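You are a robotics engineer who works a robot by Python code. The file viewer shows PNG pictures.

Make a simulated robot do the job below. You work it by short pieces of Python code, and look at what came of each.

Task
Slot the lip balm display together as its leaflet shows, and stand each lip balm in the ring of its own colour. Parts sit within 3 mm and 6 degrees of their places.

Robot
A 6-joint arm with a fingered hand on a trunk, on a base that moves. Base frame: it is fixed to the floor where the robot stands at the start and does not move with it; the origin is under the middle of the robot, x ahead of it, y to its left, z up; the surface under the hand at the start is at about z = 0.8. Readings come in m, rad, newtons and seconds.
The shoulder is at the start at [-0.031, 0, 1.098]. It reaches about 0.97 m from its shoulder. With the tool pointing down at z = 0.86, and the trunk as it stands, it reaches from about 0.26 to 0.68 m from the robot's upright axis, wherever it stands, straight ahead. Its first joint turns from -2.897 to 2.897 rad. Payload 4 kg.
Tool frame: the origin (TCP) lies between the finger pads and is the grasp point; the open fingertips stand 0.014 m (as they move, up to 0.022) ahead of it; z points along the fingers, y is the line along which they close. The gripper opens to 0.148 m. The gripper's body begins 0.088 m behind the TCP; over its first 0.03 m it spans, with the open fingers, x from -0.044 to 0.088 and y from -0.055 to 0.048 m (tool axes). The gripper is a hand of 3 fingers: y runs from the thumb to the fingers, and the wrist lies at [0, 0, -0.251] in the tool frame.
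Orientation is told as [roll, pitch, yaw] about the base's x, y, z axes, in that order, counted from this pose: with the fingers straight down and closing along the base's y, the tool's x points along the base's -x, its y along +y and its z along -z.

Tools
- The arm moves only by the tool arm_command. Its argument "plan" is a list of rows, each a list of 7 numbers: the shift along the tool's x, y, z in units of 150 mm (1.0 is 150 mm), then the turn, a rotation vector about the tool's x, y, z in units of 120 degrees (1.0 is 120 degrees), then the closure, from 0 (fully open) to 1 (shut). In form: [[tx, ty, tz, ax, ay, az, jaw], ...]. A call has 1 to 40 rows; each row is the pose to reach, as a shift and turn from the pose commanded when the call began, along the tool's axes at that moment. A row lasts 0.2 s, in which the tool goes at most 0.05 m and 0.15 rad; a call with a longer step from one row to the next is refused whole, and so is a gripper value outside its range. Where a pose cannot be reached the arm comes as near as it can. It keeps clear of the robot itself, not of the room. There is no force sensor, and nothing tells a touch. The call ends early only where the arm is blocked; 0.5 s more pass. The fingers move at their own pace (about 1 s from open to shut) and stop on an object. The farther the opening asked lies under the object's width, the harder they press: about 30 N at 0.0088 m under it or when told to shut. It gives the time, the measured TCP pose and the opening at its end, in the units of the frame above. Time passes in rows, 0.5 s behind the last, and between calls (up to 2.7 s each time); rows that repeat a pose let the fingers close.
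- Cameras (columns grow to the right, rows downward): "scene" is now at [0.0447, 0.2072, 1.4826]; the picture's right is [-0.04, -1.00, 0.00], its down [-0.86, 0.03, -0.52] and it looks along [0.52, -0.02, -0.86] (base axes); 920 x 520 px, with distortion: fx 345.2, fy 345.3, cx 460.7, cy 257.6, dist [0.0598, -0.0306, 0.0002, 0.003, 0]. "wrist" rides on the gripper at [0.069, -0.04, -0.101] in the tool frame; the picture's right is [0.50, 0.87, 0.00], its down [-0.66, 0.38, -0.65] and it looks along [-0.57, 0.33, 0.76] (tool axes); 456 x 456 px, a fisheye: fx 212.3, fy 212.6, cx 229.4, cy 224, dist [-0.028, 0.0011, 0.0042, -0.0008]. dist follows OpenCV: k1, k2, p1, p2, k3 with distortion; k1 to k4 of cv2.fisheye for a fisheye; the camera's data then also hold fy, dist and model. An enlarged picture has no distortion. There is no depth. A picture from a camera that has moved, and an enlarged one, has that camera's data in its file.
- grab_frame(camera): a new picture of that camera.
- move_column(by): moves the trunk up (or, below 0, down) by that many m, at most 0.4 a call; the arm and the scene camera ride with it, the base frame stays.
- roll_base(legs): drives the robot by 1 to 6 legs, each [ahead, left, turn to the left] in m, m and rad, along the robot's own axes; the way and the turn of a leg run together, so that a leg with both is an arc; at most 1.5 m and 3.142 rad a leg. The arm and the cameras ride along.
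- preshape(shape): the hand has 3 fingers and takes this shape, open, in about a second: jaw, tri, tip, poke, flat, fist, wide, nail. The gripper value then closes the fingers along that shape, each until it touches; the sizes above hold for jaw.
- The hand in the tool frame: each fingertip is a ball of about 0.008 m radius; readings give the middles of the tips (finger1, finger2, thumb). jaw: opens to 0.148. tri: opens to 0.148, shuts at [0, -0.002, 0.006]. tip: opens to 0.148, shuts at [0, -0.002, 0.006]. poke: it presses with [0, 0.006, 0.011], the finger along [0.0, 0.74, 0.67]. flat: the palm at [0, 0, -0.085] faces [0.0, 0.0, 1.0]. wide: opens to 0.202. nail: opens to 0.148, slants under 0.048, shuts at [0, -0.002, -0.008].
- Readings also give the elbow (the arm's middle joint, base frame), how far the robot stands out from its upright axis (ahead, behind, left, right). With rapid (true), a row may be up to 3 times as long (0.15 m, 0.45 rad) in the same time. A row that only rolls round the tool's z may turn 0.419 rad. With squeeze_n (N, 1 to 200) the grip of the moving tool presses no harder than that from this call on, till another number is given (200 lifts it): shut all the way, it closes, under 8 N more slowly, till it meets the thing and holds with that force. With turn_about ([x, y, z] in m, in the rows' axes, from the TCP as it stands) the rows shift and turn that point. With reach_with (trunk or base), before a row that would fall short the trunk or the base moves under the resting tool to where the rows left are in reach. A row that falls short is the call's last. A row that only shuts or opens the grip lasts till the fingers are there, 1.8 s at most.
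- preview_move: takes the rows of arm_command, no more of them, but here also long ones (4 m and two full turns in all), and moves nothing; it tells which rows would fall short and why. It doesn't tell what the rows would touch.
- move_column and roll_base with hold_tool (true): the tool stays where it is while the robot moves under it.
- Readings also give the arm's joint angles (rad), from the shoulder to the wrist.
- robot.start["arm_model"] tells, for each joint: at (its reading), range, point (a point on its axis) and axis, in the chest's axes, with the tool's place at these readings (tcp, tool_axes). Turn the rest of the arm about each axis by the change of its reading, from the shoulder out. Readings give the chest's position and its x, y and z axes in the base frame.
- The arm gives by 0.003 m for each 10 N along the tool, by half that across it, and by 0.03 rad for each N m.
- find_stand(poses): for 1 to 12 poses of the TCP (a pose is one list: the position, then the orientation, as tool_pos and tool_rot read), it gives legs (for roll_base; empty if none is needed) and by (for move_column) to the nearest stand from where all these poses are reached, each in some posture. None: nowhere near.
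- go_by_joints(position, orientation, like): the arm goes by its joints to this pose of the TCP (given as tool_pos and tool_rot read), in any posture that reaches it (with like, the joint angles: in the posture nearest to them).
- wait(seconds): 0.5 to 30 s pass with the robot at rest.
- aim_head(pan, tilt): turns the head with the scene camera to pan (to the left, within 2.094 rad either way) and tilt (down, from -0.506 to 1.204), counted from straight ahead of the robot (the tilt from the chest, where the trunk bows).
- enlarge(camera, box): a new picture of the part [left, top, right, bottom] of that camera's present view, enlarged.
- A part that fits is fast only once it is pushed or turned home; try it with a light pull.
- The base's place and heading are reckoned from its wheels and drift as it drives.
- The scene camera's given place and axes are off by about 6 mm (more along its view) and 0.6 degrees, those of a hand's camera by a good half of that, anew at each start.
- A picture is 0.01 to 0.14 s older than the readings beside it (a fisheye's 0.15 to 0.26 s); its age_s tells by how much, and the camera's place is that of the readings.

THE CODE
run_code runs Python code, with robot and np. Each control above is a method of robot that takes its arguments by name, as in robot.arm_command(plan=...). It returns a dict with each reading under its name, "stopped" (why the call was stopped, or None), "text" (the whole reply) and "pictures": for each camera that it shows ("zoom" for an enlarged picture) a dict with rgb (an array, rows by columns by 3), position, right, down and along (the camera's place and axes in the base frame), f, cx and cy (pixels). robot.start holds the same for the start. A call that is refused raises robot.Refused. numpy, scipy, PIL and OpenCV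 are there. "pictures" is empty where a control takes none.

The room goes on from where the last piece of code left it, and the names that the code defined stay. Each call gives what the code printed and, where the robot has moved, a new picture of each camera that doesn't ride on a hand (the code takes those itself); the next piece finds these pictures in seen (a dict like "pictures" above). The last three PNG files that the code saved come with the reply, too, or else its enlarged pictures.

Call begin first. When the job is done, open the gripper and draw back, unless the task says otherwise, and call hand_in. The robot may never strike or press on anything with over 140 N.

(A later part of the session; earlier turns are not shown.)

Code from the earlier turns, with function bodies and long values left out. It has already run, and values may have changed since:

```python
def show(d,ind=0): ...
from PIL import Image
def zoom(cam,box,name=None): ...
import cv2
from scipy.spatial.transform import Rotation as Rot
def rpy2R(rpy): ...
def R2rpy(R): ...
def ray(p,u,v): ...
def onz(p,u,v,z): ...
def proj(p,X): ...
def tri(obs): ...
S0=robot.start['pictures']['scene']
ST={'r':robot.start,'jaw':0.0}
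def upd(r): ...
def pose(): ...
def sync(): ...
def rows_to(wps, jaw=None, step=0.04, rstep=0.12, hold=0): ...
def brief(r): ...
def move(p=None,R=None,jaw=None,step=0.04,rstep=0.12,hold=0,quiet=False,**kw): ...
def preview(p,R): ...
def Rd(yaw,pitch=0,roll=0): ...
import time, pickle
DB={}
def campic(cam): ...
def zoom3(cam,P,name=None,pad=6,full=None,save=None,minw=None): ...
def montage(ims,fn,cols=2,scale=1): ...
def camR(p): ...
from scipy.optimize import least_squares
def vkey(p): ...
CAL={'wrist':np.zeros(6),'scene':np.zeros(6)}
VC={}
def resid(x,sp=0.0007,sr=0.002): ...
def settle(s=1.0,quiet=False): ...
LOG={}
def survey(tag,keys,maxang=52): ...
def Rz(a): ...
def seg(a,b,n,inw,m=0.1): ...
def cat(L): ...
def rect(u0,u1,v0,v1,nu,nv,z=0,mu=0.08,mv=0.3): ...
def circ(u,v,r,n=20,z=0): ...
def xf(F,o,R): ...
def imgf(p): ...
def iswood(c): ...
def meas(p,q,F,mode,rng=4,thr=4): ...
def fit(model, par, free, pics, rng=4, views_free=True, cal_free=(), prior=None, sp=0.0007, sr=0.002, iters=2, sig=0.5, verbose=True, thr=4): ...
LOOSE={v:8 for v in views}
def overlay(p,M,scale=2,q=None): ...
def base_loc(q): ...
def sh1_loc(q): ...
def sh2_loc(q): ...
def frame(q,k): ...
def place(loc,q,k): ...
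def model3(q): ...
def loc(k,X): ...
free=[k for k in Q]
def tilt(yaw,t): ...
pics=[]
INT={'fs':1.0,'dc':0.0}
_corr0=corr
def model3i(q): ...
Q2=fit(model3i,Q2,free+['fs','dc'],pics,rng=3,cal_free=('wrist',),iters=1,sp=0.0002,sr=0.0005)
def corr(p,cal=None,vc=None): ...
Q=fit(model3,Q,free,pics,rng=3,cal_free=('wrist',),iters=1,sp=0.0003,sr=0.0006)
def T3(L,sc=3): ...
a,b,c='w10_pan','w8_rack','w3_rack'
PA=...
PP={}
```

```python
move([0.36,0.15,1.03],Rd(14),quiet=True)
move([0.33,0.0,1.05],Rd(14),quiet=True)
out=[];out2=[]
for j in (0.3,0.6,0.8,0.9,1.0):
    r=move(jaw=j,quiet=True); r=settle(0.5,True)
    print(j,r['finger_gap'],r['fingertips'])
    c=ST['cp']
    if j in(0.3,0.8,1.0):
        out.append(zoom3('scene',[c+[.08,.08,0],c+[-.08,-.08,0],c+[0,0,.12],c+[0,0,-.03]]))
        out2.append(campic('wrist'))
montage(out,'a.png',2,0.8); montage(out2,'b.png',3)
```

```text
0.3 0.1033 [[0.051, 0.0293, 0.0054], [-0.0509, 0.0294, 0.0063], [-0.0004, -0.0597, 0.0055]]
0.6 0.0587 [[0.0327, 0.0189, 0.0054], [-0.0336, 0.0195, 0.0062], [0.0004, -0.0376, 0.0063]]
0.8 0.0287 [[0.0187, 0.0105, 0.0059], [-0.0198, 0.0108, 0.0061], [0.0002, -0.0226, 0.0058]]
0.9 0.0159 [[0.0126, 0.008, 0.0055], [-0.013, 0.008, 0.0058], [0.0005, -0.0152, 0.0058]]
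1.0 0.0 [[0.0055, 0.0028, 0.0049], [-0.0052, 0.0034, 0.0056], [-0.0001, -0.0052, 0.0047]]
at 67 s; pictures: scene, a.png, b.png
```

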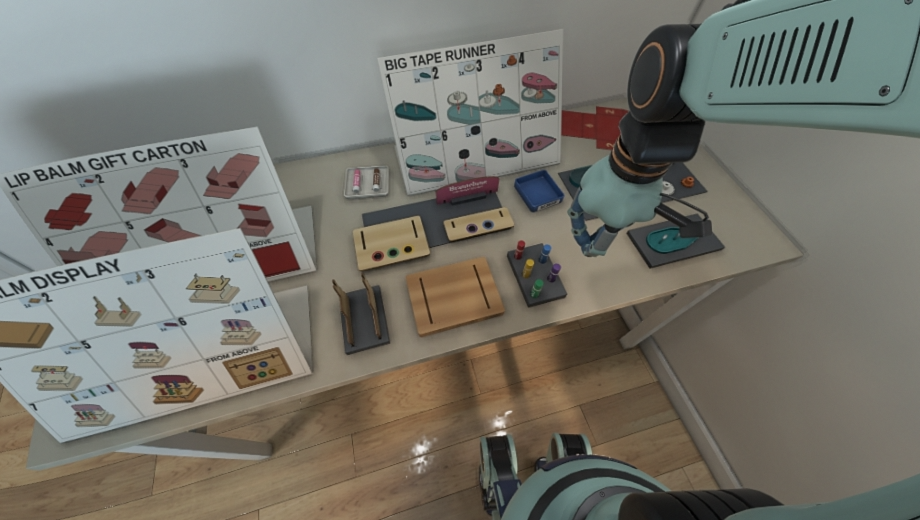

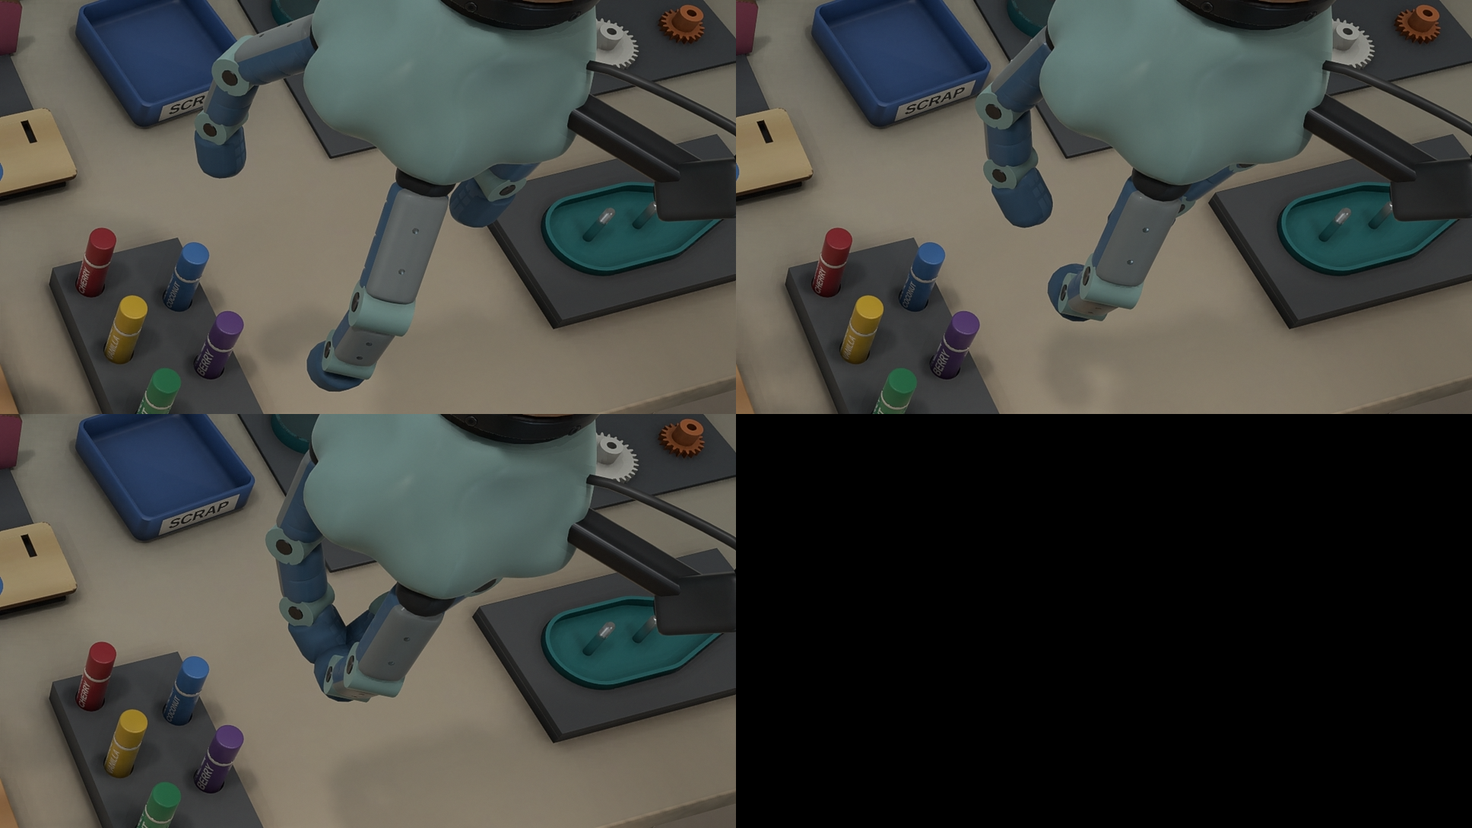

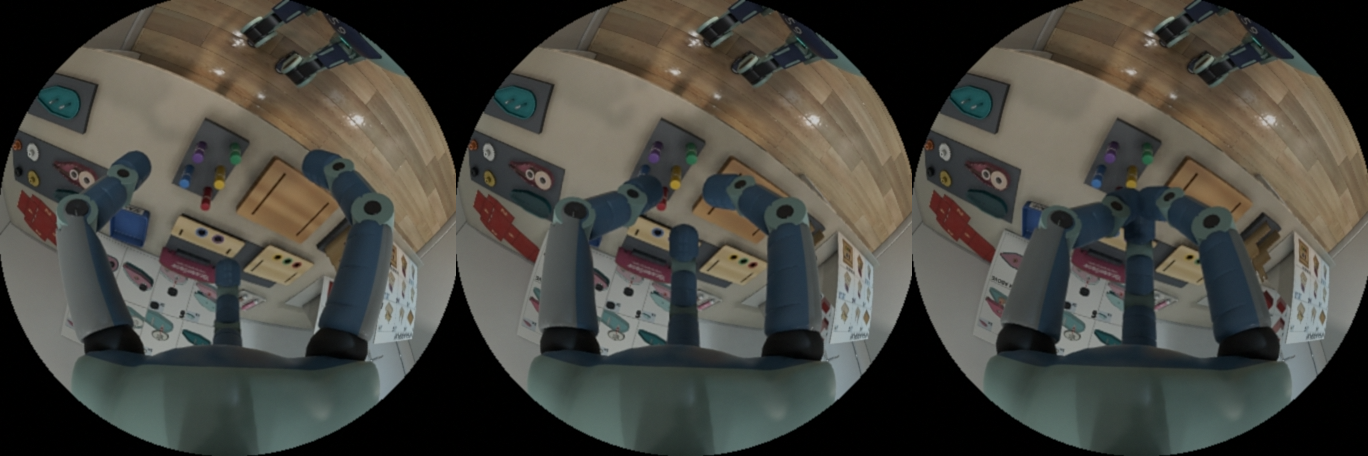

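```python
# mount (given data) in tool frame
MT=np.array([0.0691,-0.0399,-0.0997]); MR=Rot.from_rotvec(np.radians([-36.955,-21.37,57.37])).as_matrix()
def toolpose(p):
    R=camR(p)@MR.T; return p['position']-R@MT,R
def intool(p):
    q=corr(p,vc=np.zeros(6)); o,R=toolpose(p); q=dict(q)
    q['position']=R.T@(q['position']-o)
    for k in('right','down','along'): q[k]=R.T@q[k]
    return q
wt=intool(dict(out2[0],cam='wrist',t=-1))
for nm,pts in dict(j0=[(83,206),(96,161)],j03=[(76,207),(125,176)],j08=[(115,214),(171,195)],j1=[(148,218),(206,206)]).items():
    o_=[]
    for (u,v),xo in zip(pts,(0.009,0.008)):
        o,d=ray(wt,u,v); o_.append((o+d*(xo-o[0])/d[0])*1000)
    print(nm,o_)
# panel model: origin mid-length, mid-thickness, at top of step 1
def panel_loc(q,cam=None):
    t=q['p_t']/2; h0=-q['p_h0']
    E=[ # (a,b,n,outward normal) in (u,z)
     ((q['p_u0'],h0+0.002),(q['p_u0'],0),6,(-1,0),'front'),
     ((q['p_u0'],0),(q['p_ua'],0),8,(0,1),'top1'),
     ((q['p_ua'],0.002),(q['p_ua'],q['p_h2']-0.002),6,(-1,0),'rise2'),
     ((q['p_ua']+0.002,q['p_h2']),(q['p_uc'],q['p_h2']),5,(0,1),'top2'),
     ((q['p_uc'],q['p_h2']+0.002),(q['p_uc'],q['p_h3']-0.002),7,(-1,0),'postf'),
     ((q['p_ud'],q['p_h2']+0.002),(q['p_ud'],q['p_h3']-0.002),7,(1,0),'postb'),
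     ((q['p_ub'],0.002),(q['p_ub'],q['p_h2']),5,(1,0),'back2'),
     ((q['p_u1'],h0+0.002),(q['p_u1'],0),6,(1,0),'back'),
     ((q['p_uc']+0.002,q['p_h3']),(q['p_uc']+0.0045,q['p_h3']),2,(0,1),'tipf'),
     ((q['p_ud']-0.0045,q['p_h3']),(q['p_ud']-0.002,q['p_h3']),2,(0,1),'tipb'),
     ((q['p_u0']+0.003,h0),(q['p_u1']-0.003,h0),16,(0,-1),'bot')]
    return E,t
def panel_sil(q,k,cam,skip=()):
    # silhouette edges seen from cam position
    o,R=frame(q,k); c=R.T@(cam-o); E,t=panel_loc(q); out={}
    sn=np.sign(c[1])
    for a,b,n,nn,nm in E:
        if nm in skip: continue
        N=np.array([nn[0],0,nn[1]]); vis=(c-np.array([a[0],0,a[1]]))@N>0
        v=-sn*t if vis else sn*t
        out[k+'.'+nm]=xf(seg([a[0],v,a[1]],[b[0],v,b[1]],n,-N,0.12),o,R)
    return out
Q.update(p_t=0.004,p_h0=0.026,p_u0=-0.053,p_u1=0.053,p_ua=-0.0026,p_ub=0.0483,p_uc=0.0264,p_ud=0.0442,p_h2=0.0305,p_h3=0.069)
ob_,Rb=frame(Q,'b')
for k,v in (('A',0.1667),('B',0.2194)):
    X=ob_+Rb@np.array([0,v,0.022]); Q.update({k+'_x':X[0],k+'_y':X[1],k+'_z':X[2],k+'_a':Q['b_a'],k+'_rx':0.,k+'_ry':0.})
def woodness(g): return (g[...,0]-g[...,2])
def pm(q,p,ks='AB',skip=('bot',)):
    M={}
    for k in ks: M.update({n:(F,woodness,1) for n,F in panel_sil(q,k,p['position'],skip).items()})
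    return M
montage([overlay(DB[n],pm(Q,DB[n])) for n in('w10_pan','w8_rack','w3_rack','v3_rack')],'a.png',2,0.8)
```

```text
j0 [array([  9.    , -67.7504, -45.5881]), array([  8.    , -79.9351, -13.588 ])]
j03 [array([  9.    , -70.0104, -47.6161]), array([  8.    , -61.0914, -15.4236])]
j08 [array([  9.    , -54.2005, -42.3368]), array([  8.    , -35.6306, -14.5463])]
j1 [array([  9.    , -41.1929, -36.9782]), array([  8.    , -16.4784, -10.9454])]
at 67 s; pictures: a.png
```

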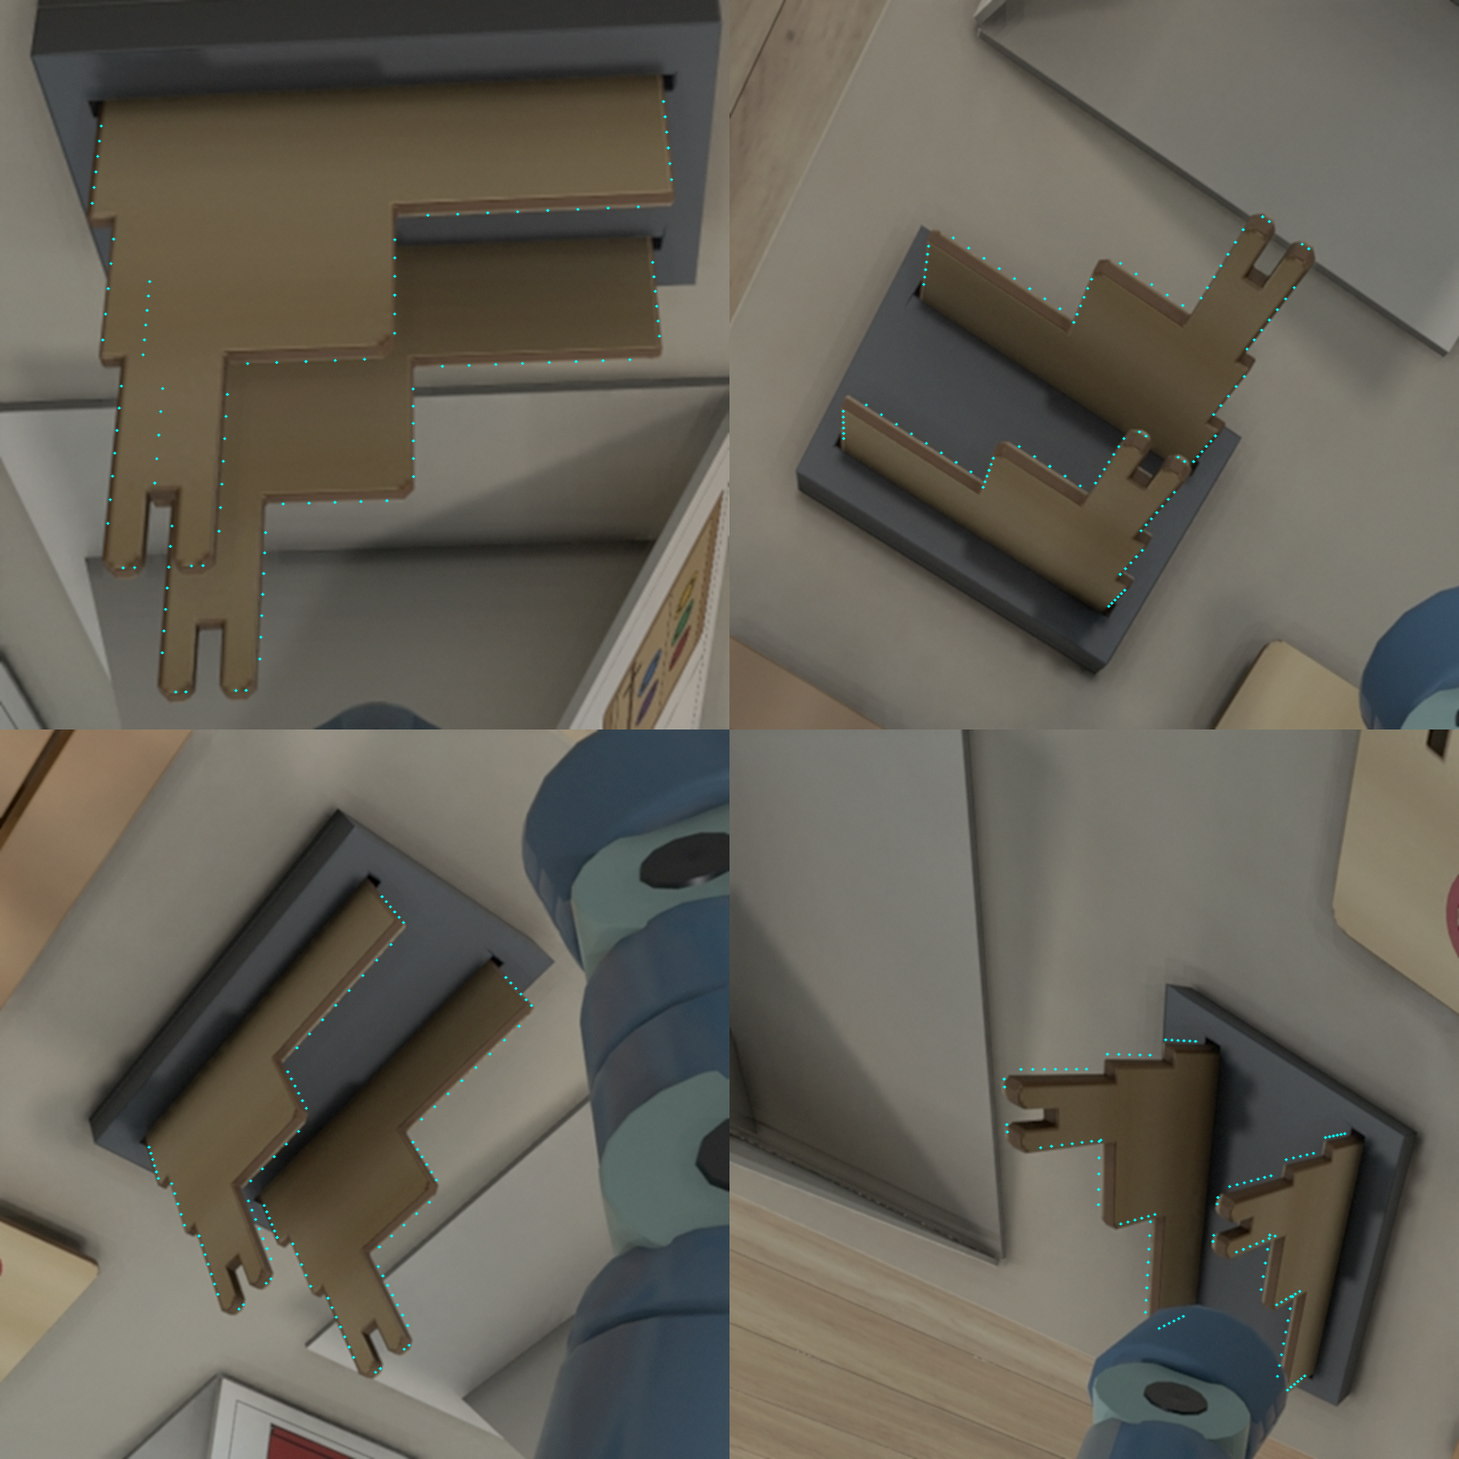

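```python
def fit2(model,par,free,pics,rng=4,views_free=False,prior=None,sp=0.0003,sr=0.0006,iters=2,sig=0.5,verbose=True,thr=3,cal_free=()):
    # model(par,p)-> {name:(F,mode,weight)}
    par=dict(par)
    for it in range(iters):
        obs=[]
        for p in pics:
            q=corr(p); o=[]
            for nme,(F,mode,w) in model(par,p).items():
                ok,uv,n=meas(p,q,F,mode,rng if it==0 else min(rng,2.5),thr)
                if 'mask' in p: 
                    ij=np.clip(np.round(np.nan_to_num(uv)).astype(int),0,[p['rgb'].shape[1]-1,p['rgb'].shape[0]-1]); ok&=~p['mask'][ij[:,1],ij[:,0]]
                if ok.sum()>=1: o.append((nme,ok,uv[ok],n[ok],w))
            if o: obs.append((p,o))
        vs=sorted({vkey(p) for p,_ in obs}) if views_free else []
        if isinstance(views_free,str): vs=[v for v in vs if v[0]==views_free]
        x0=np.concatenate([[par[k] for k in free]]+[CAL[c] for c in cal_free]+[VC.get(v,np.zeros(6)) for v in vs]+[[]])
        nf=len(free); nc=6*len(cal_free)
        def unpack(x):
            pp=dict(par); pp.update(zip(free,x[:nf]))
            cal={c:x[nf+6*i:nf+6*i+6] for i,c in enumerate(cal_free)}
            return pp,cal,{v:x[nf+nc+6*i:nf+nc+6*i+6] for i,v in enumerate(vs)}
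        def res(x,raw=False):
            pp,cal,vc=unpack(x); r=[]; pr=[np.zeros(0)]
            for p,o in obs:
                M=model(pp,p); q=corr(p,cal.get(p['cam']),vc.get(vkey(p)))
                X=np.concatenate([M[nme][0][0][ok] for nme,ok,_,_,_ in o])
                e=np.sum((proj(q,X)-np.concatenate([z[2] for z in o]))*np.concatenate([z[3] for z in o]),1)
                if raw: r.append(e); continue
                e=e/sig; e=np.sign(e)*np.sqrt(4*np.log1p(e*e/4))
                r.append(e*np.concatenate([np.full(len(z[2]),z[4]) for z in o]))
            if raw: return r
            for c in cal: pr+=[cal[c][:3]/0.007,cal[c][3:]/0.012]
            for v in vc:
                k=LOOSE.get(v,1); pr+=[vc[v][:3]/sp/k,vc[v][3:]/sr/k]
            if prior: pr.append(np.array([(pp[k]-m)/sd for k,(m,sd) in prior.items()]))
            return np.concatenate(r+pr)
        s=least_squares(res,x0,x_scale=1e-3,max_nfev=30)
        par,cal,vc=unpack(s.x); CAL.update({c:v.copy() for c,v in cal.items()}); VC.update({c:v.copy() for c,v in vc.items()})
    rr=res(s.x,True); allr=np.concatenate(rr)
    try: sd=np.sqrt(np.abs(np.diag(np.linalg.inv(s.jac.T@s.jac))))
    except: sd=np.zeros(len(s.x))
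    global LASTOBS; LASTOBS=(obs,rr)
    if verbose:
        print('n',len(allr),'med|r|',round(np.median(np.abs(allr)),3),'rms',round(np.sqrt(np.mean(allr**2)),3),'per pic',[(len(e),round(float(np.median(np.abs(e))),2)) for e in rr])
        print('  '.join(f"{k}={np.degrees(par[k]):.2f}d({np.degrees(sd[i]):.2f})" if k.split('_')[-1] in('a','rx','ry','rz') else f"{k}={par[k]*1000:.2f}({sd[i]*1000:.2f})" for i,k in enumerate(free)))
    return par
def dof(k): return [k+'_'+s for s in('x','y','z','a','rx','ry')]
def Pw(k,l): o,R=frame(Q,k); return o+R@np.array(l,float)
PSI=np.degrees(Q['b_a']); U,V,ZZ=Rz(Q['b_a']).T
move(jaw=0.0,quiet=True)
out=[]
move([0.36,0.33,1.05],Rd(PSI),quiet=True)
move(Pw('A',[0.0,0.03,0.16]),Rd(-50),quiet=True); settle(); out+=survey('w11',['rack','base'],60)
move(Pw('A',[-0.0,0.0,0.15]),Rd(PSI),quiet=True); settle(); out+=survey('w12',['rack','base'],60)
montage(out,'a.png',2,1.3)
```

```text
settled [0.3128, 0.3979, 0.9983] [  0.23   0.   -49.62] gap 0.1479 err mm [ 0.31  0.32 -0.64] deg [ 0.15 -0.18  0.38]
w11 ['w11_rack', 'w11_base']
settled [0.3198, 0.3701, 0.9903] [ 0.06 -0.06 13.75] gap 0.1479 err mm [0.13 1.65 1.36] deg [ 0.07 -0.04 -0.1 ]
w12 ['w12_rack']
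at 78 s; pictures: scene, a.png
```

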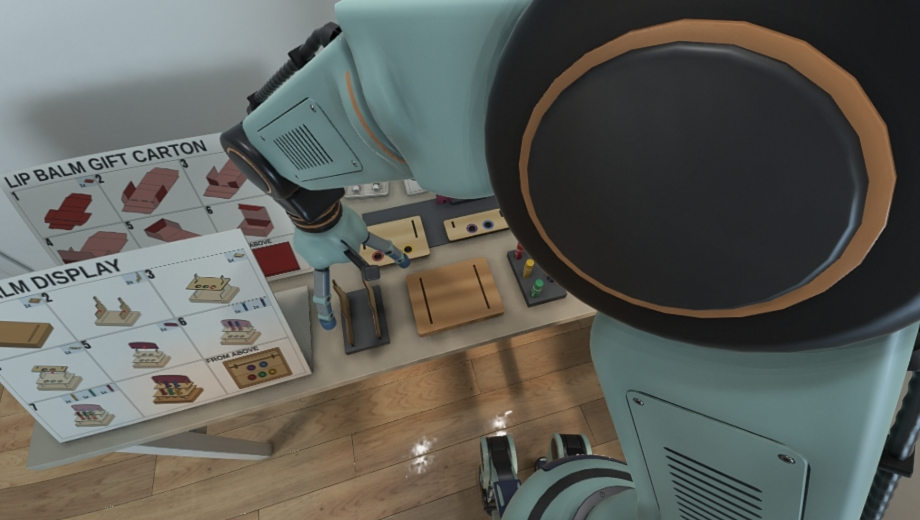

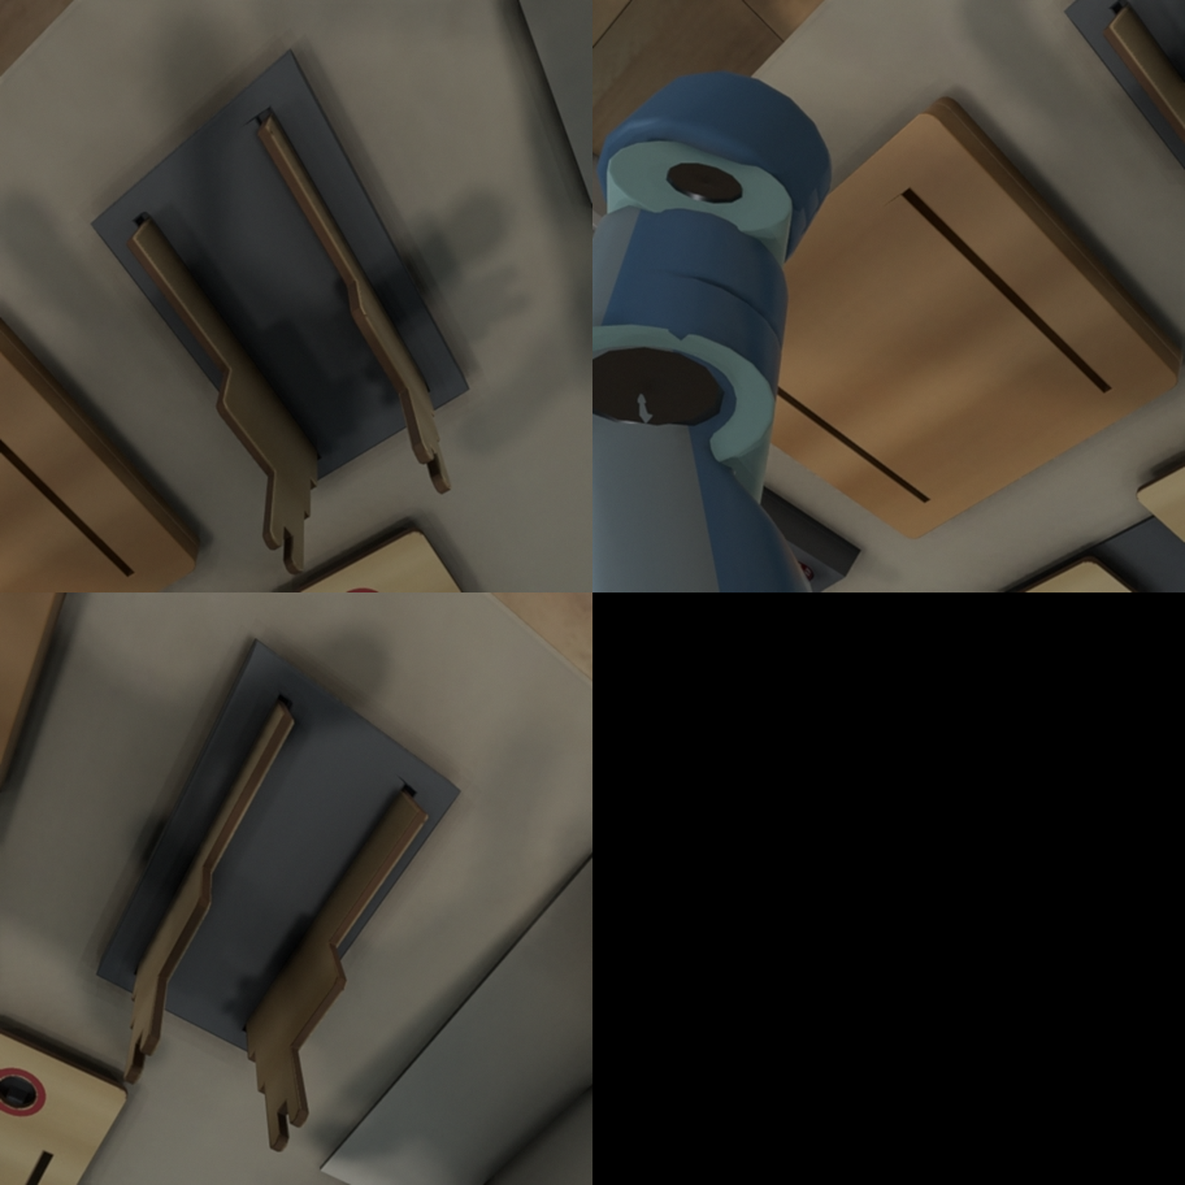

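```python
rp=[DB[n] for n in DB if n[0]=='w' and n.split('_')[1] in('rack','pan') and n not in('w9_rack',)]
pf=['p_t','p_ua','p_ub','p_uc','p_ud','p_h2','p_h3','p_L']
def pmf(q,p):
    q=dict(q); q['p_u0']=-q['p_L']/2; q['p_u1']=q['p_L']/2
    return pm(q,p)
Q['p_L']=0.106
Q=fit2(pmf,Q,dof('A')+dof('B')+pf,rp,rng=4,views_free=True,iters=3)
Q['p_u0']=-Q['p_L']/2; Q['p_u1']=Q['p_L']/2
print(loc('b',Pw('A',[0,0,0]))*1000,loc('b',Pw('B',[0,0,0]))*1000)
montage([overlay(DB[n],pm(Q,DB[n])) for n in('w10_pan','w8_rack','w11_rack','w12_rack')],'a.png',2,0.8)
for nm,(u,v) in dict(l1=(311,375),l1b=(308,288),l2=(315,271),l2b=(312,207),l3l=(408,195),l3r=(561,163)).items(): print(nm,loc('b',onz(S0,u,v,0.797))*1000)
```

```text
n 650 med|r| 0.195 rms 0.367 per pic [(92, 0.19), (74, 0.16), (102, 0.17), (101, 0.2), (78, 0.23), (81, 0.19), (28, 0.18), (94, 0.2)]
A_x=319.80(0.14)  A_y=368.04(0.20)  A_z=839.68(0.33)  A_a=13.80d(0.07)  A_rx=-0.04d(0.08)  A_ry=-0.13d(0.08)  B_x=307.13(0.14)  B_y=419.24(0.25)  B_z=839.59(0.35)  B_a=14.00d(0.09)  B_rx=0.06d(0.10)  B_ry=-0.06d(0.07)  p_t=3.55(0.09)  p_ua=-2.62(0.05)  p_ub=48.37(0.07)  p_uc=26.85(0.09)  p_ud=44.28(0.10)  p_h2=30.19(0.09)  p_h3=70.55(0.13)  p_L=106.93(0.12)
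[  0.025  166.2753  22.746 ] [ -0.0153 219.0132  22.6516]
l1 [-79.3321 308.282  -19.9358]
l1b [110.5597 304.1376 -19.9358]
l2 [149.6895 286.8021 -19.9358]
l2b [339.9754 281.1897 -19.9358]
l3l [313.3092  40.5683 -19.9358]
l3r [ 308.3897 -387.0984  -19.9358]
at 78 s; pictures: a.png
```

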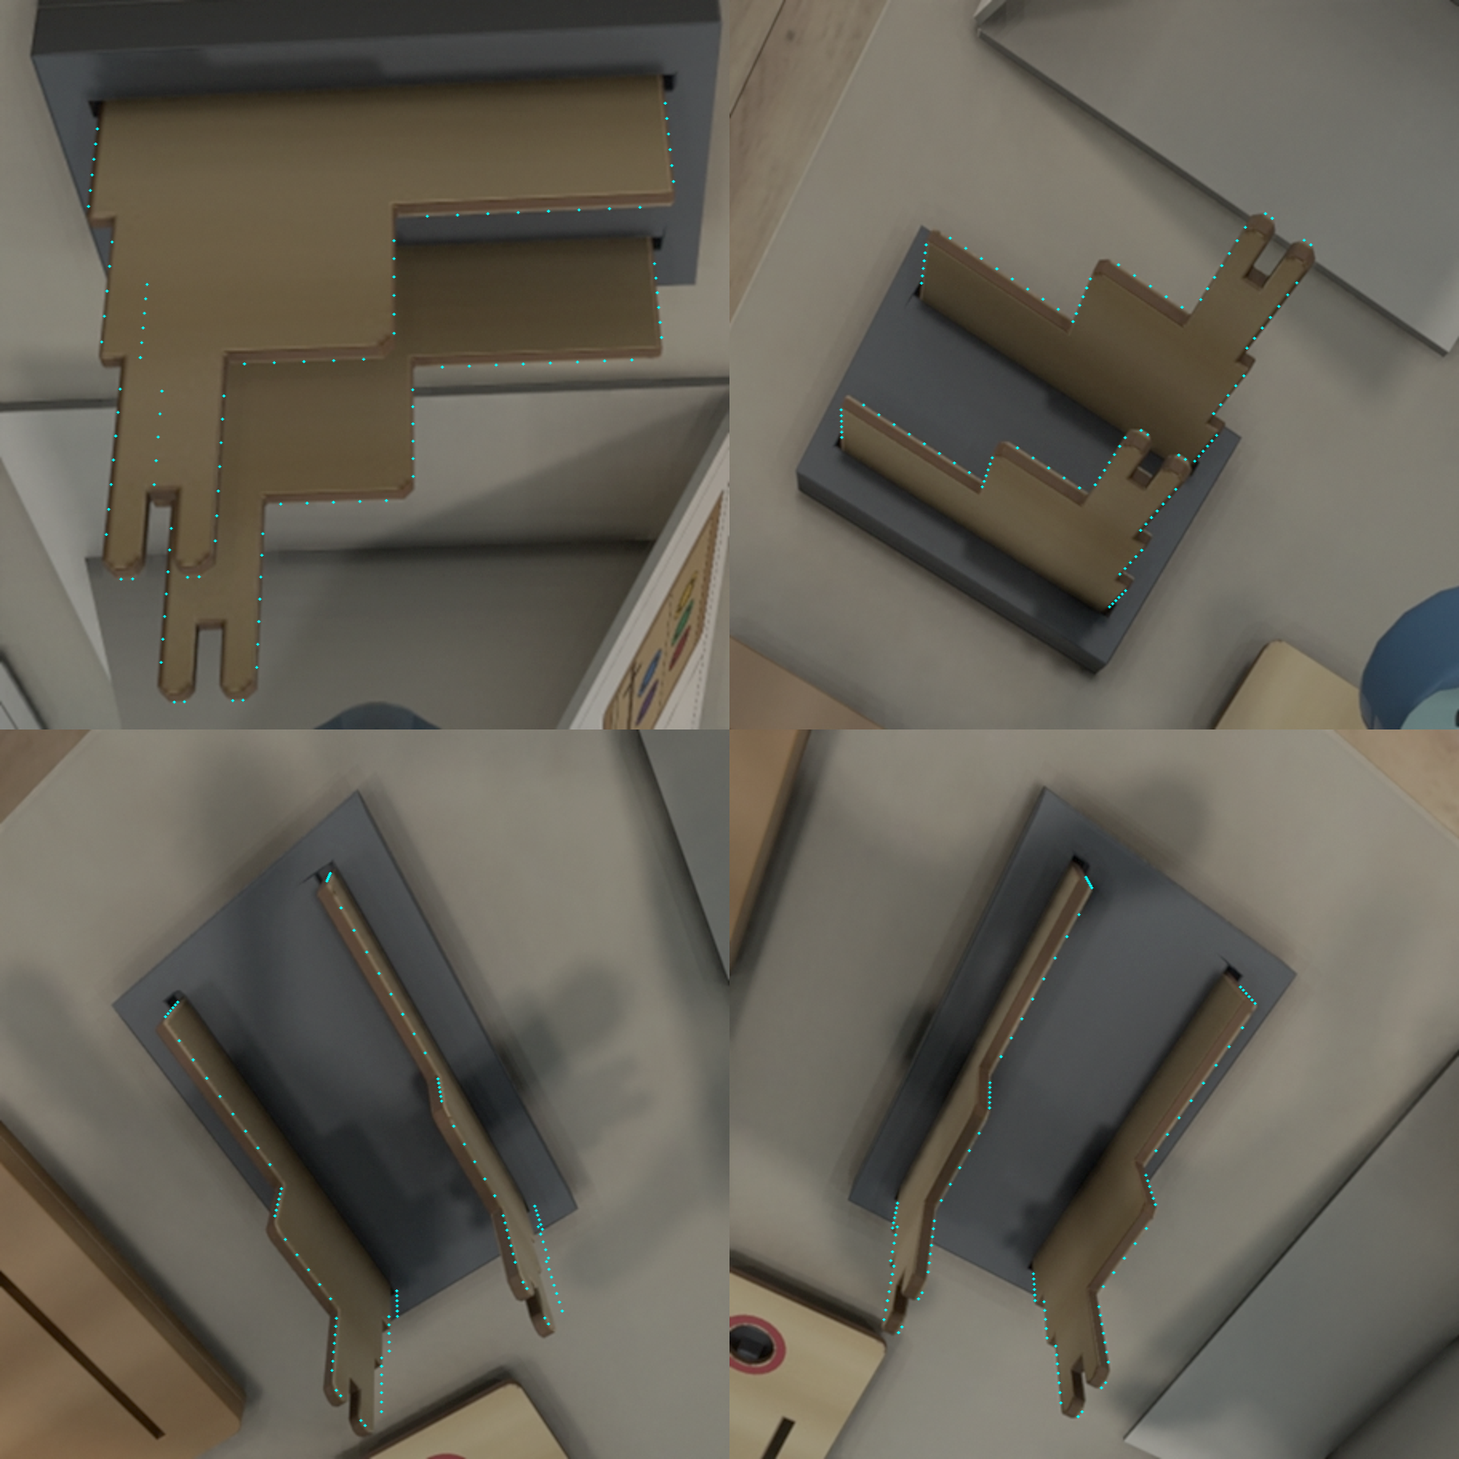

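```python
for n in('w11_rack','w12_rack'): print(n,VC[vkey(DB[n])][:3]*1000,np.degrees(VC[vkey(DB[n])][3:]))
p=DB['w11_base']; VC.pop(vkey(p))
a_=overlay(p,model3(Q)); b_=overlay(DB['w11_rack'],pm(Q,DB['w11_rack']))
fit2(lambda q,p:{**model3(q),**pm(q,p)},Q,[],[p,DB['w11_rack']],rng=6,views_free=True,iters=3,sp=0.001,sr=0.003)
print(VC[vkey(p)][:3]*1000,np.degrees(VC[vkey(p)][3:]))
montage([a_,b_,overlay(p,model3(Q)),overlay(DB['w11_rack'],pm(Q,DB['w11_rack']))],'a.png',2,0.8)
```

```text
w11_rack [-0.2756 -0.8309  0.    ] [-0.0358  0.0145 -0.0226]
w12_rack [ 0.393   0.6498 -0.4482] [ 0.0344 -0.0052  0.0054]
n 189 med|r| 0.41 rms 0.6 per pic [(90, 0.29), (99, 0.42)]

[-0.8201  2.0082 -0.0685] [ 0.0525  0.1613 -0.1674]
at 78 s; pictures: a.png
```

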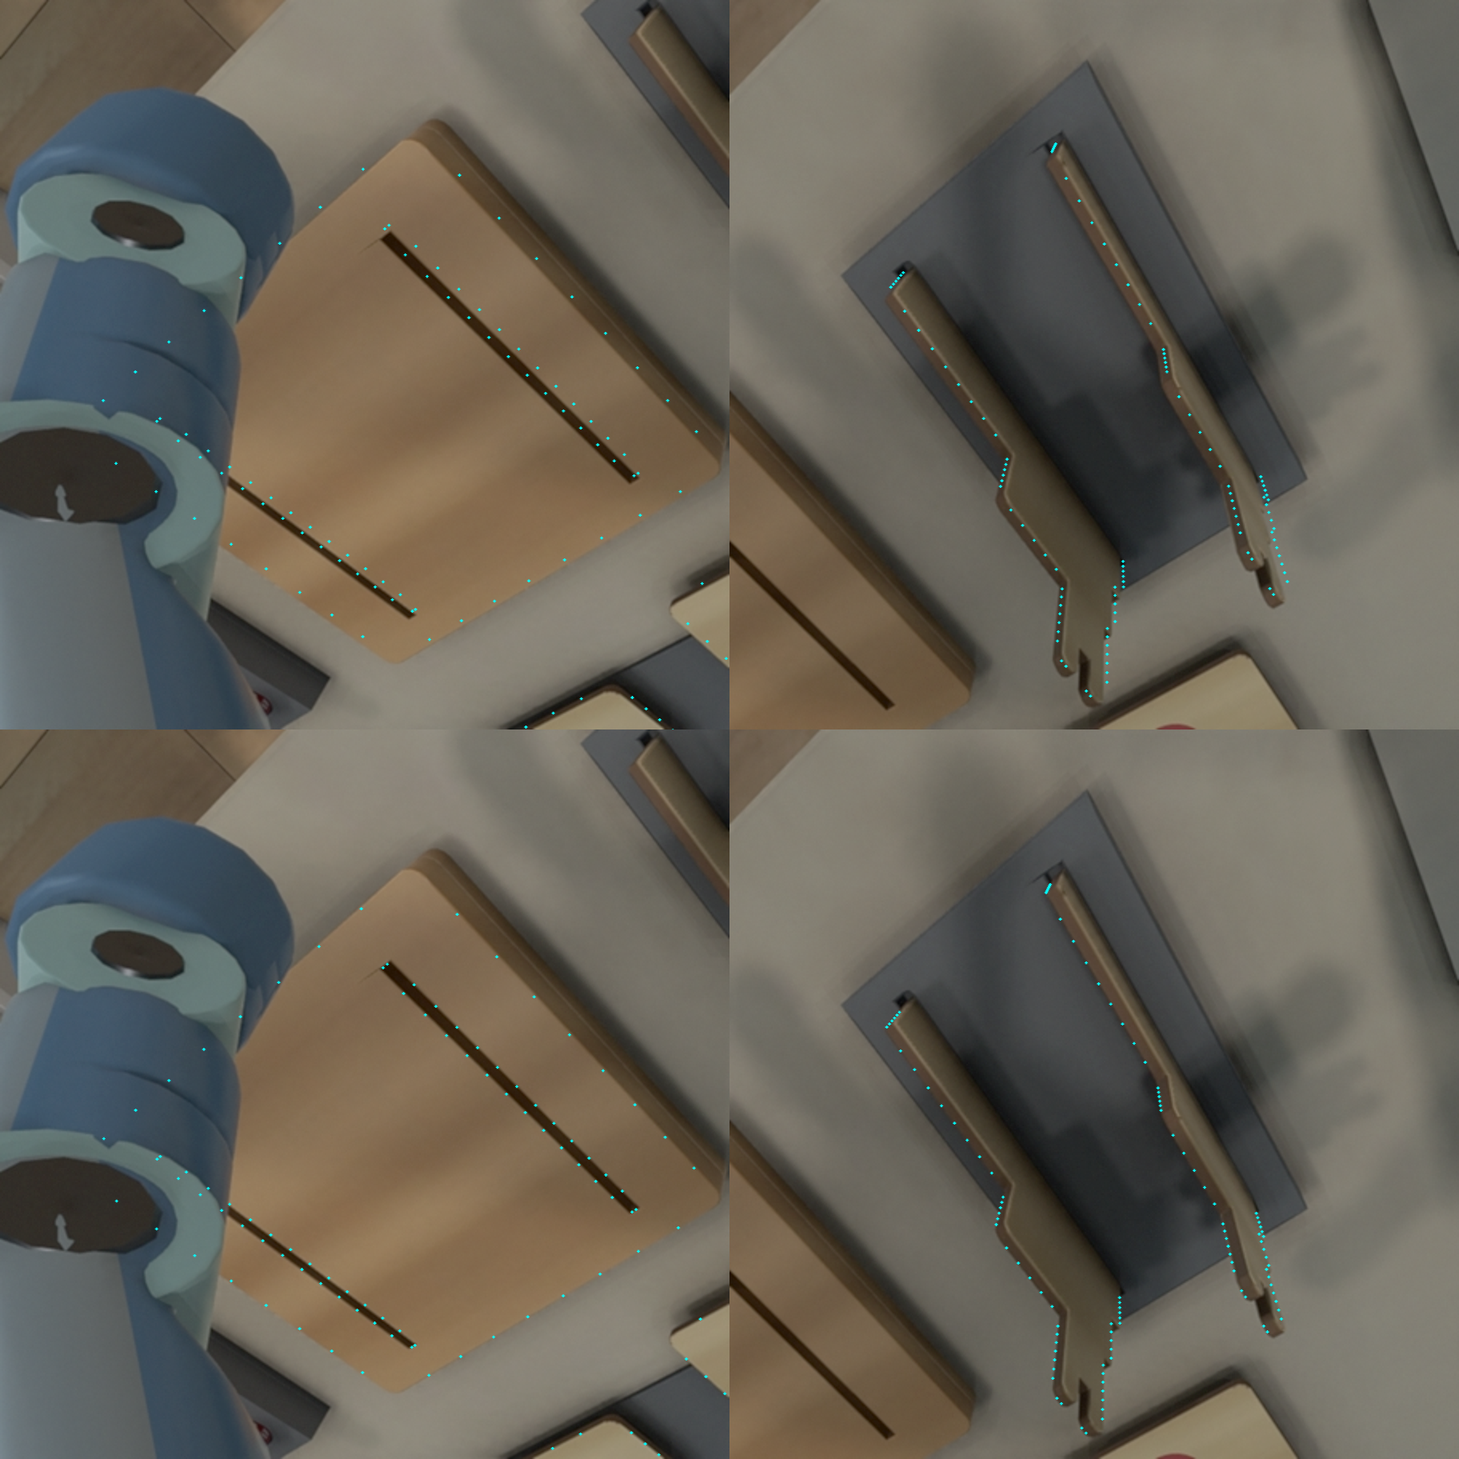

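```python
allp=[]
for n,p in DB.items():
    k=n.split('_')[1]
    if n[0]=='w' and k in('base','sh1','sh2','rack','pan') and p['f']>330: p['kind']=k; allp.append(p)
_c={}
def mall(q,p):
    if p['kind'] in('rack','pan'): 
        M=pmf(q,p); M.update(place(base_loc,q,'b')); return M
    if _c.get('q') is not q: _c['q']=q; _c['M']=model3(q)
    return _c['M']
t0=time.time()
Q=fit2(mall,Q,free+dof('A')+dof('B')+pf,allp,rng=4,views_free=True,iters=2,cal_free=('wrist',),sp=0.0003,sr=0.0006)
print(time.time()-t0)
print('cal',CAL['wrist'][:3]*1000,np.degrees(CAL['wrist'][3:]))
for t,L in LOG.items():
    v=('wrist',round(L['r']['time_s'],2)); print(t,VC[v][:3]*1000,np.degrees(VC[v][3:]),L['r']['joint angles'])
```

```text
n 3143 med|r| 0.148 rms 0.302 per pic [(110, 0.11), (116, 0.13), (91, 0.23), (110, 0.13), (135, 0.12), (74, 0.21), (123, 0.12), (139, 0.12), (81, 0.11), (113, 0.25), (133, 0.18), (58, 0.15), (103, 0.15), (92, 0.1), (108, 0.12), (90, 0.14), (91, 0.11), (92, 0.14), (116, 0.12), (80, 0.08), (107, 0.26), (91, 0.14), (93, 0.15), (72, 0.09), (86, 0.15), (106, 0.19), (105, 0.17), (78, 0.24), (81, 0.2), (95, 0.2), (77, 0.24), (97, 0.22)]
b_x=359.78(0.12)  b_y=206.58(0.12)  b_z=818.52(0.55)  b_a=13.89d(0.06)  b_sp=120.57(0.17)  b_sl=107.47(0.16)  b_sw=4.84(0.02)  s1_x=515.51(0.25)  s1_y=353.83(0.24)  s1_z=816.65(0.56)  s1_a=13.89d(0.06)  s1_sp=120.17(0.18)  s1_sl=52.59(0.12)  s1_sw=5.10(0.04)  s2_x=553.84(0.29)  s2_y=145.90(0.24)  s2_z=816.64(0.57)  s2_a=13.89d(0.06)  s2_sp=120.49(0.19)  s2_sl=19.20(0.08)  s2_sw=5.34(0.05)  b_u0=-68.37(0.15)  b_u1=68.27(0.13)  b_w=180.19(0.29)  s1_ru=-52.42(0.09)  s1_rv=34.18(0.06)  rr=13.50(0.02)  s1_u0=-78.38(0.14)  s1_u1=35.72(0.12)  s1_w=160.53(0.25)  s2_ru=-22.94(0.06)  s2_rv=20.11(0.04)  s2_u0=-42.84(0.10)  s2_u1=16.95(0.08)  s2_w=160.90(0.27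)  A_x=320.07(0.18)  A_y=366.76(0.22)  A_z=841.49(0.54)  A_a=13.91d(0.07)  A_rx=0.04d(0.07)  A_ry=-0.08d(0.07)  B_x=307.47(0.22)  B_y=417.59(0.28)  B_z=841.44(0.55)  B_a=14.13d(0.07)  B_rx=0.20d(0.07)  B_ry=-0.02d(0.07)  p_t=3.70(0.06)  p_ua=-2.61(0.05)  p_ub=47.99(0.08)  p_uc=26.57(0.09)  p_ud=43.87(0.10)  p_h2=30.03(0.09)  p_h3=70.15(0.14)  p_L=106.17(0.15)
113.0695161819458
cal [ 1.6807  0.8393 -0.4336] [ 0.2988 -0.1469  0.0201]
w1 [ 0.5386 -0.1188  0.0458] [-0.0214 -0.0217 -0.0867] [-0.616, 0.185, 0.0, 1.817, -0.108, 1.016, -2.56]
w2 [-0.1085 -0.1356 -0.0514] [ 0.0022 -0.0045  0.0064] [-0.482, 0.016, 0.0, 2.039, -0.089, 0.951, -2.093]
w3 [-0.5683 -0.111  -0.1503] [ 0.0125 -0.0043 -0.0015] [-0.59, 0.094, 0.0, 1.976, -0.11, 0.944, -1.154]
w4 [-0.2593  0.2867 -0.106 ] [ 0.028   0.0183 -0.0114] [-0.621, 0.387, 0.0, 1.532, -0.098, 1.1, -0.738]
w5 [ 0.3081 -0.3779  0.1567] [-0.0401 -0.0457  0.0101] [-0.485, 0.286, 0.0, 1.71, -0.084, 1.007, 0.291]
w6 [-0.5659 -0.5399 -0.2231] [-0.0283  0.0468  0.0116] [-0.431, 0.41, 0.0, 1.473, -0.07, 1.119, 1.152]
w7 [ 0.3249 -0.0868 -0.1356] [-0.0031 -0.0257  0.0202] [-0.506, 0.232, 0.0, 1.77, -0.087, 1.004, 2.033]
w8 [ 0.1629  0.2556 -0.2401] [0.0217 0.0248 0.0291] [-0.305, 0.36, 0.0, 1.681, 0.449, 1.234, -0.145]
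w9 [0.5127 0.2203 0.9624] [ 0.0031 -0.0179  0.0435] [-0.611, 0.431, 0.0, 1.593, -0.157, 1.513, -1.136]
w10 [-0.2761  0.4156  0.6846] [ 0.0511 -0.0078  0.0446] [-0.34, 0.168, 0.0, 2.093, 0.295, 0.716, -2.676]
w11 [-0.6846  0.2864 -0.6308] [ 0.0738  0.0752 -0.0328] [-0.899, 0.408, 0.0, 1.644, -0.147, 0.995, 0.271]
w12 [ 0.6167 -0.0939 -0.3118] [ 0.0054 -0.009  -0.0191] [-0.85, 0.379, 0.0, 1.716, -0.141, 0.949, -0.883]
at 78 s; pictures: none, as the robot has not moved
```

```python
Q['p_u0']=-Q['p_L']/2; Q['p_u1']=Q['p_L']/2
PSI=np.degrees(Q['b_a']); U,V,ZZ=Rz(Q['b_a']).T
def tool_true(p):
    o,R=toolpose(p); vc=VC.get(vkey(p),np.zeros(6)); c=corr(p,vc=np.zeros(6))['position']
    dR=Rot.from_rotvec(vc[3:]).as_matrix()
    return c+vc[:3]+dR@(o-c),dR@R
def perr(o,R,p,Rt,frameR=None):
    Fm=Rz(Q['b_a']) if frameR is None else frameR
    return Fm.T@(o-p)*1000,np.degrees(Fm.T@Rot.from_matrix(R@Rt.T).as_rotvec())
def campose():
    p=campic('wrist'); return toolpose(p)
def jaw_r(r): return (0.082-r)/0.0742
GA=np.array([0.008,0.0033,-0.006+0.0058])   # TCP in panel frame
Rg=Rd(PSI)
move(jaw=0.76,quiet=True)
move(Pw('A',GA+[0,0,0.09]),Rg,quiet=True); settle(0.7)
print(perr(*campose(),ST['cp'],ST['cR']))
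move(Pw('A',GA+[0,0,0.04]),Rg,step=0.015,quiet=True); r=settle(0.7); print(r['fingertips'])
print(perr(*campose(),ST['cp'],ST['cR']))
def panpts(k,h0=-0.027): return [Pw(k,l) for l in([-.055,0,h0],[.055,0,h0],[-.055,0,0],[.044,0,.07])]
p=zoom3('wrist',panpts('A'),'g1_rack'); p['kind']='rack'
s=zoom3('scene',panpts('A')+panpts('B'))
montage([overlay(p,pm(Q,p)),overlay(s,{},1)],'a.png',2,0.8)
```

```text
settled [0.3268, 0.3729, 0.9347] [ 0.06 -0.06 13.75] gap 0.035 err mm [-0.14  1.1   3.39] deg [ 0.07 -0.04 -0.14]
(array([0.0199, 1.395 , 2.77  ]), array([ 0.0116,  0.0262, -0.0749]))
settled [0.3256, 0.3732, 0.8822] [-0.06 -0.11 13.87] gap 0.035 err mm [-1.4   1.36  0.89] deg [-0.03 -0.12 -0.03]
[[0.0221, 0.0125, 0.0046], [-0.0219, 0.0136, 0.0054], [-0.0002, -0.0259, 0.006]]
(array([0.9575, 1.5608, 1.1177]), array([ 0.1155, -0.0362, -0.143 ]))
at 83 s; pictures: scene, a.png
```

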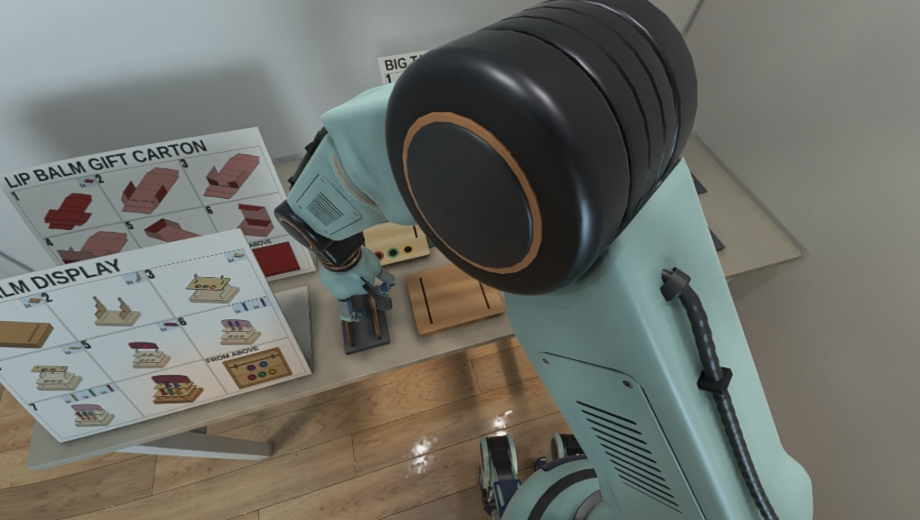

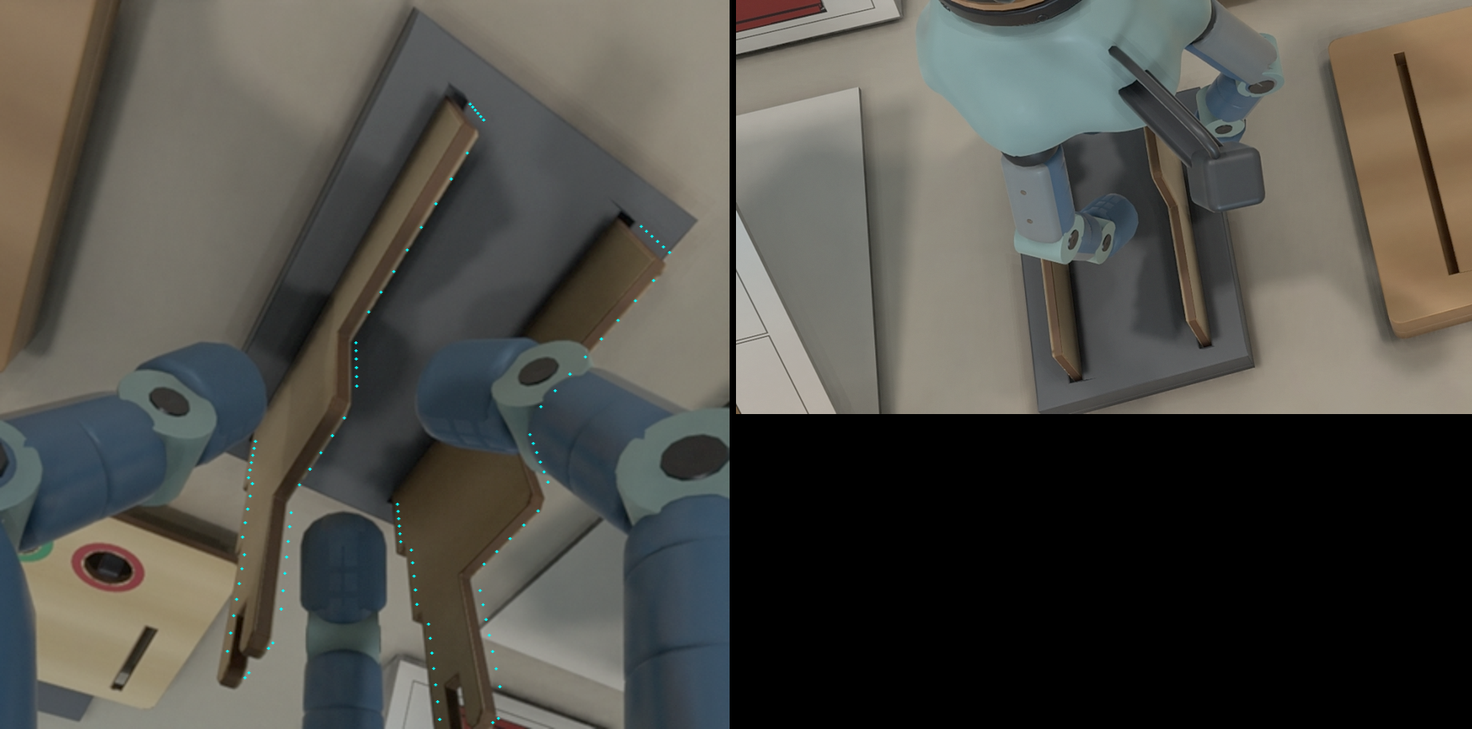

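```python
def fingermask(p,grow=4):
    c=imgf(p); m=(c[2]>c[0]*1.45)&(c[2]>20)|((c[1]>c[0]*1.12)&(c[2]>c[0]*1.05))
    m=cv2.morphologyEx(m.astype(np.uint8),cv2.MORPH_OPEN,np.ones((3,3),np.uint8))
    return cv2.dilate(m,np.ones((2*grow+1,2*grow+1),np.uint8))>0
p=DB['g1_rack']; p['mask']=fingermask(p)
fit2(pm,Q,[],[p],rng=9,views_free=True,iters=3,sp=0.002,sr=0.002)
print(VC[vkey(p)][:3]*1000,np.degrees(VC[vkey(p)][3:]))
print(perr(*tool_true(p),ST['cp'],ST['cR']))
im=overlay(p,pm(Q,p))
q=intool(p)
for f in ST['r']['fingertips']:
    uv=proj(q,np.array(f))[0]; rad=q['f']*0.008/((np.array(f)-q['position'])@q['along'])
    cv2.circle(im,(int(uv[0]*2),int(uv[1]*2)),int(rad*2),(255,255,0),1)
Image.fromarray(im).save('a.png')
print(ST['r']['text'])
```

```text
n 61 med|r| 0.188 rms 0.322 per pic [(61, 0.19)]

[-2.1968 -0.2412 -1.3657] [-0.0251 -0.0579  0.0696]
(array([-1.1915,  1.8717, -0.2125]), array([ 0.0772, -0.0864, -0.0734]))
time_s: 83.4
tool_pos: [0.3256, 0.3732, 0.8822]
tool_rot: [-0.001, -0.002, 0.242]
finger_gap: 0.035
shape: jaw
fingertips: [[0.0221, 0.0125, 0.0046], [-0.0219, 0.0136, 0.0054], [-0.0002, -0.0259, 0.006]]
joint angles: [-0.82, 0.559, 0.0, 1.763, -0.171, 0.721, -0.867]
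elbow: [0.1733, 0.1698, 1.3662]
trunk travel left (down, up): [-0.25, 0.067]
robot x, y, heading: [0.0015, -0.0011, -0.002]
stands out: [0.385, 0.293, 0.433, 0.26]
chest position: [-0.0618, 0.0005, 1.1023]
chest axes: [[0.988, 0.0, -0.1542], [0.0, 1.0, 0.0], [0.1542, 0.0, 0.988]]
head pan, tilt: [-0.038, 1.026]
at 83 s; pictures: a.png
```

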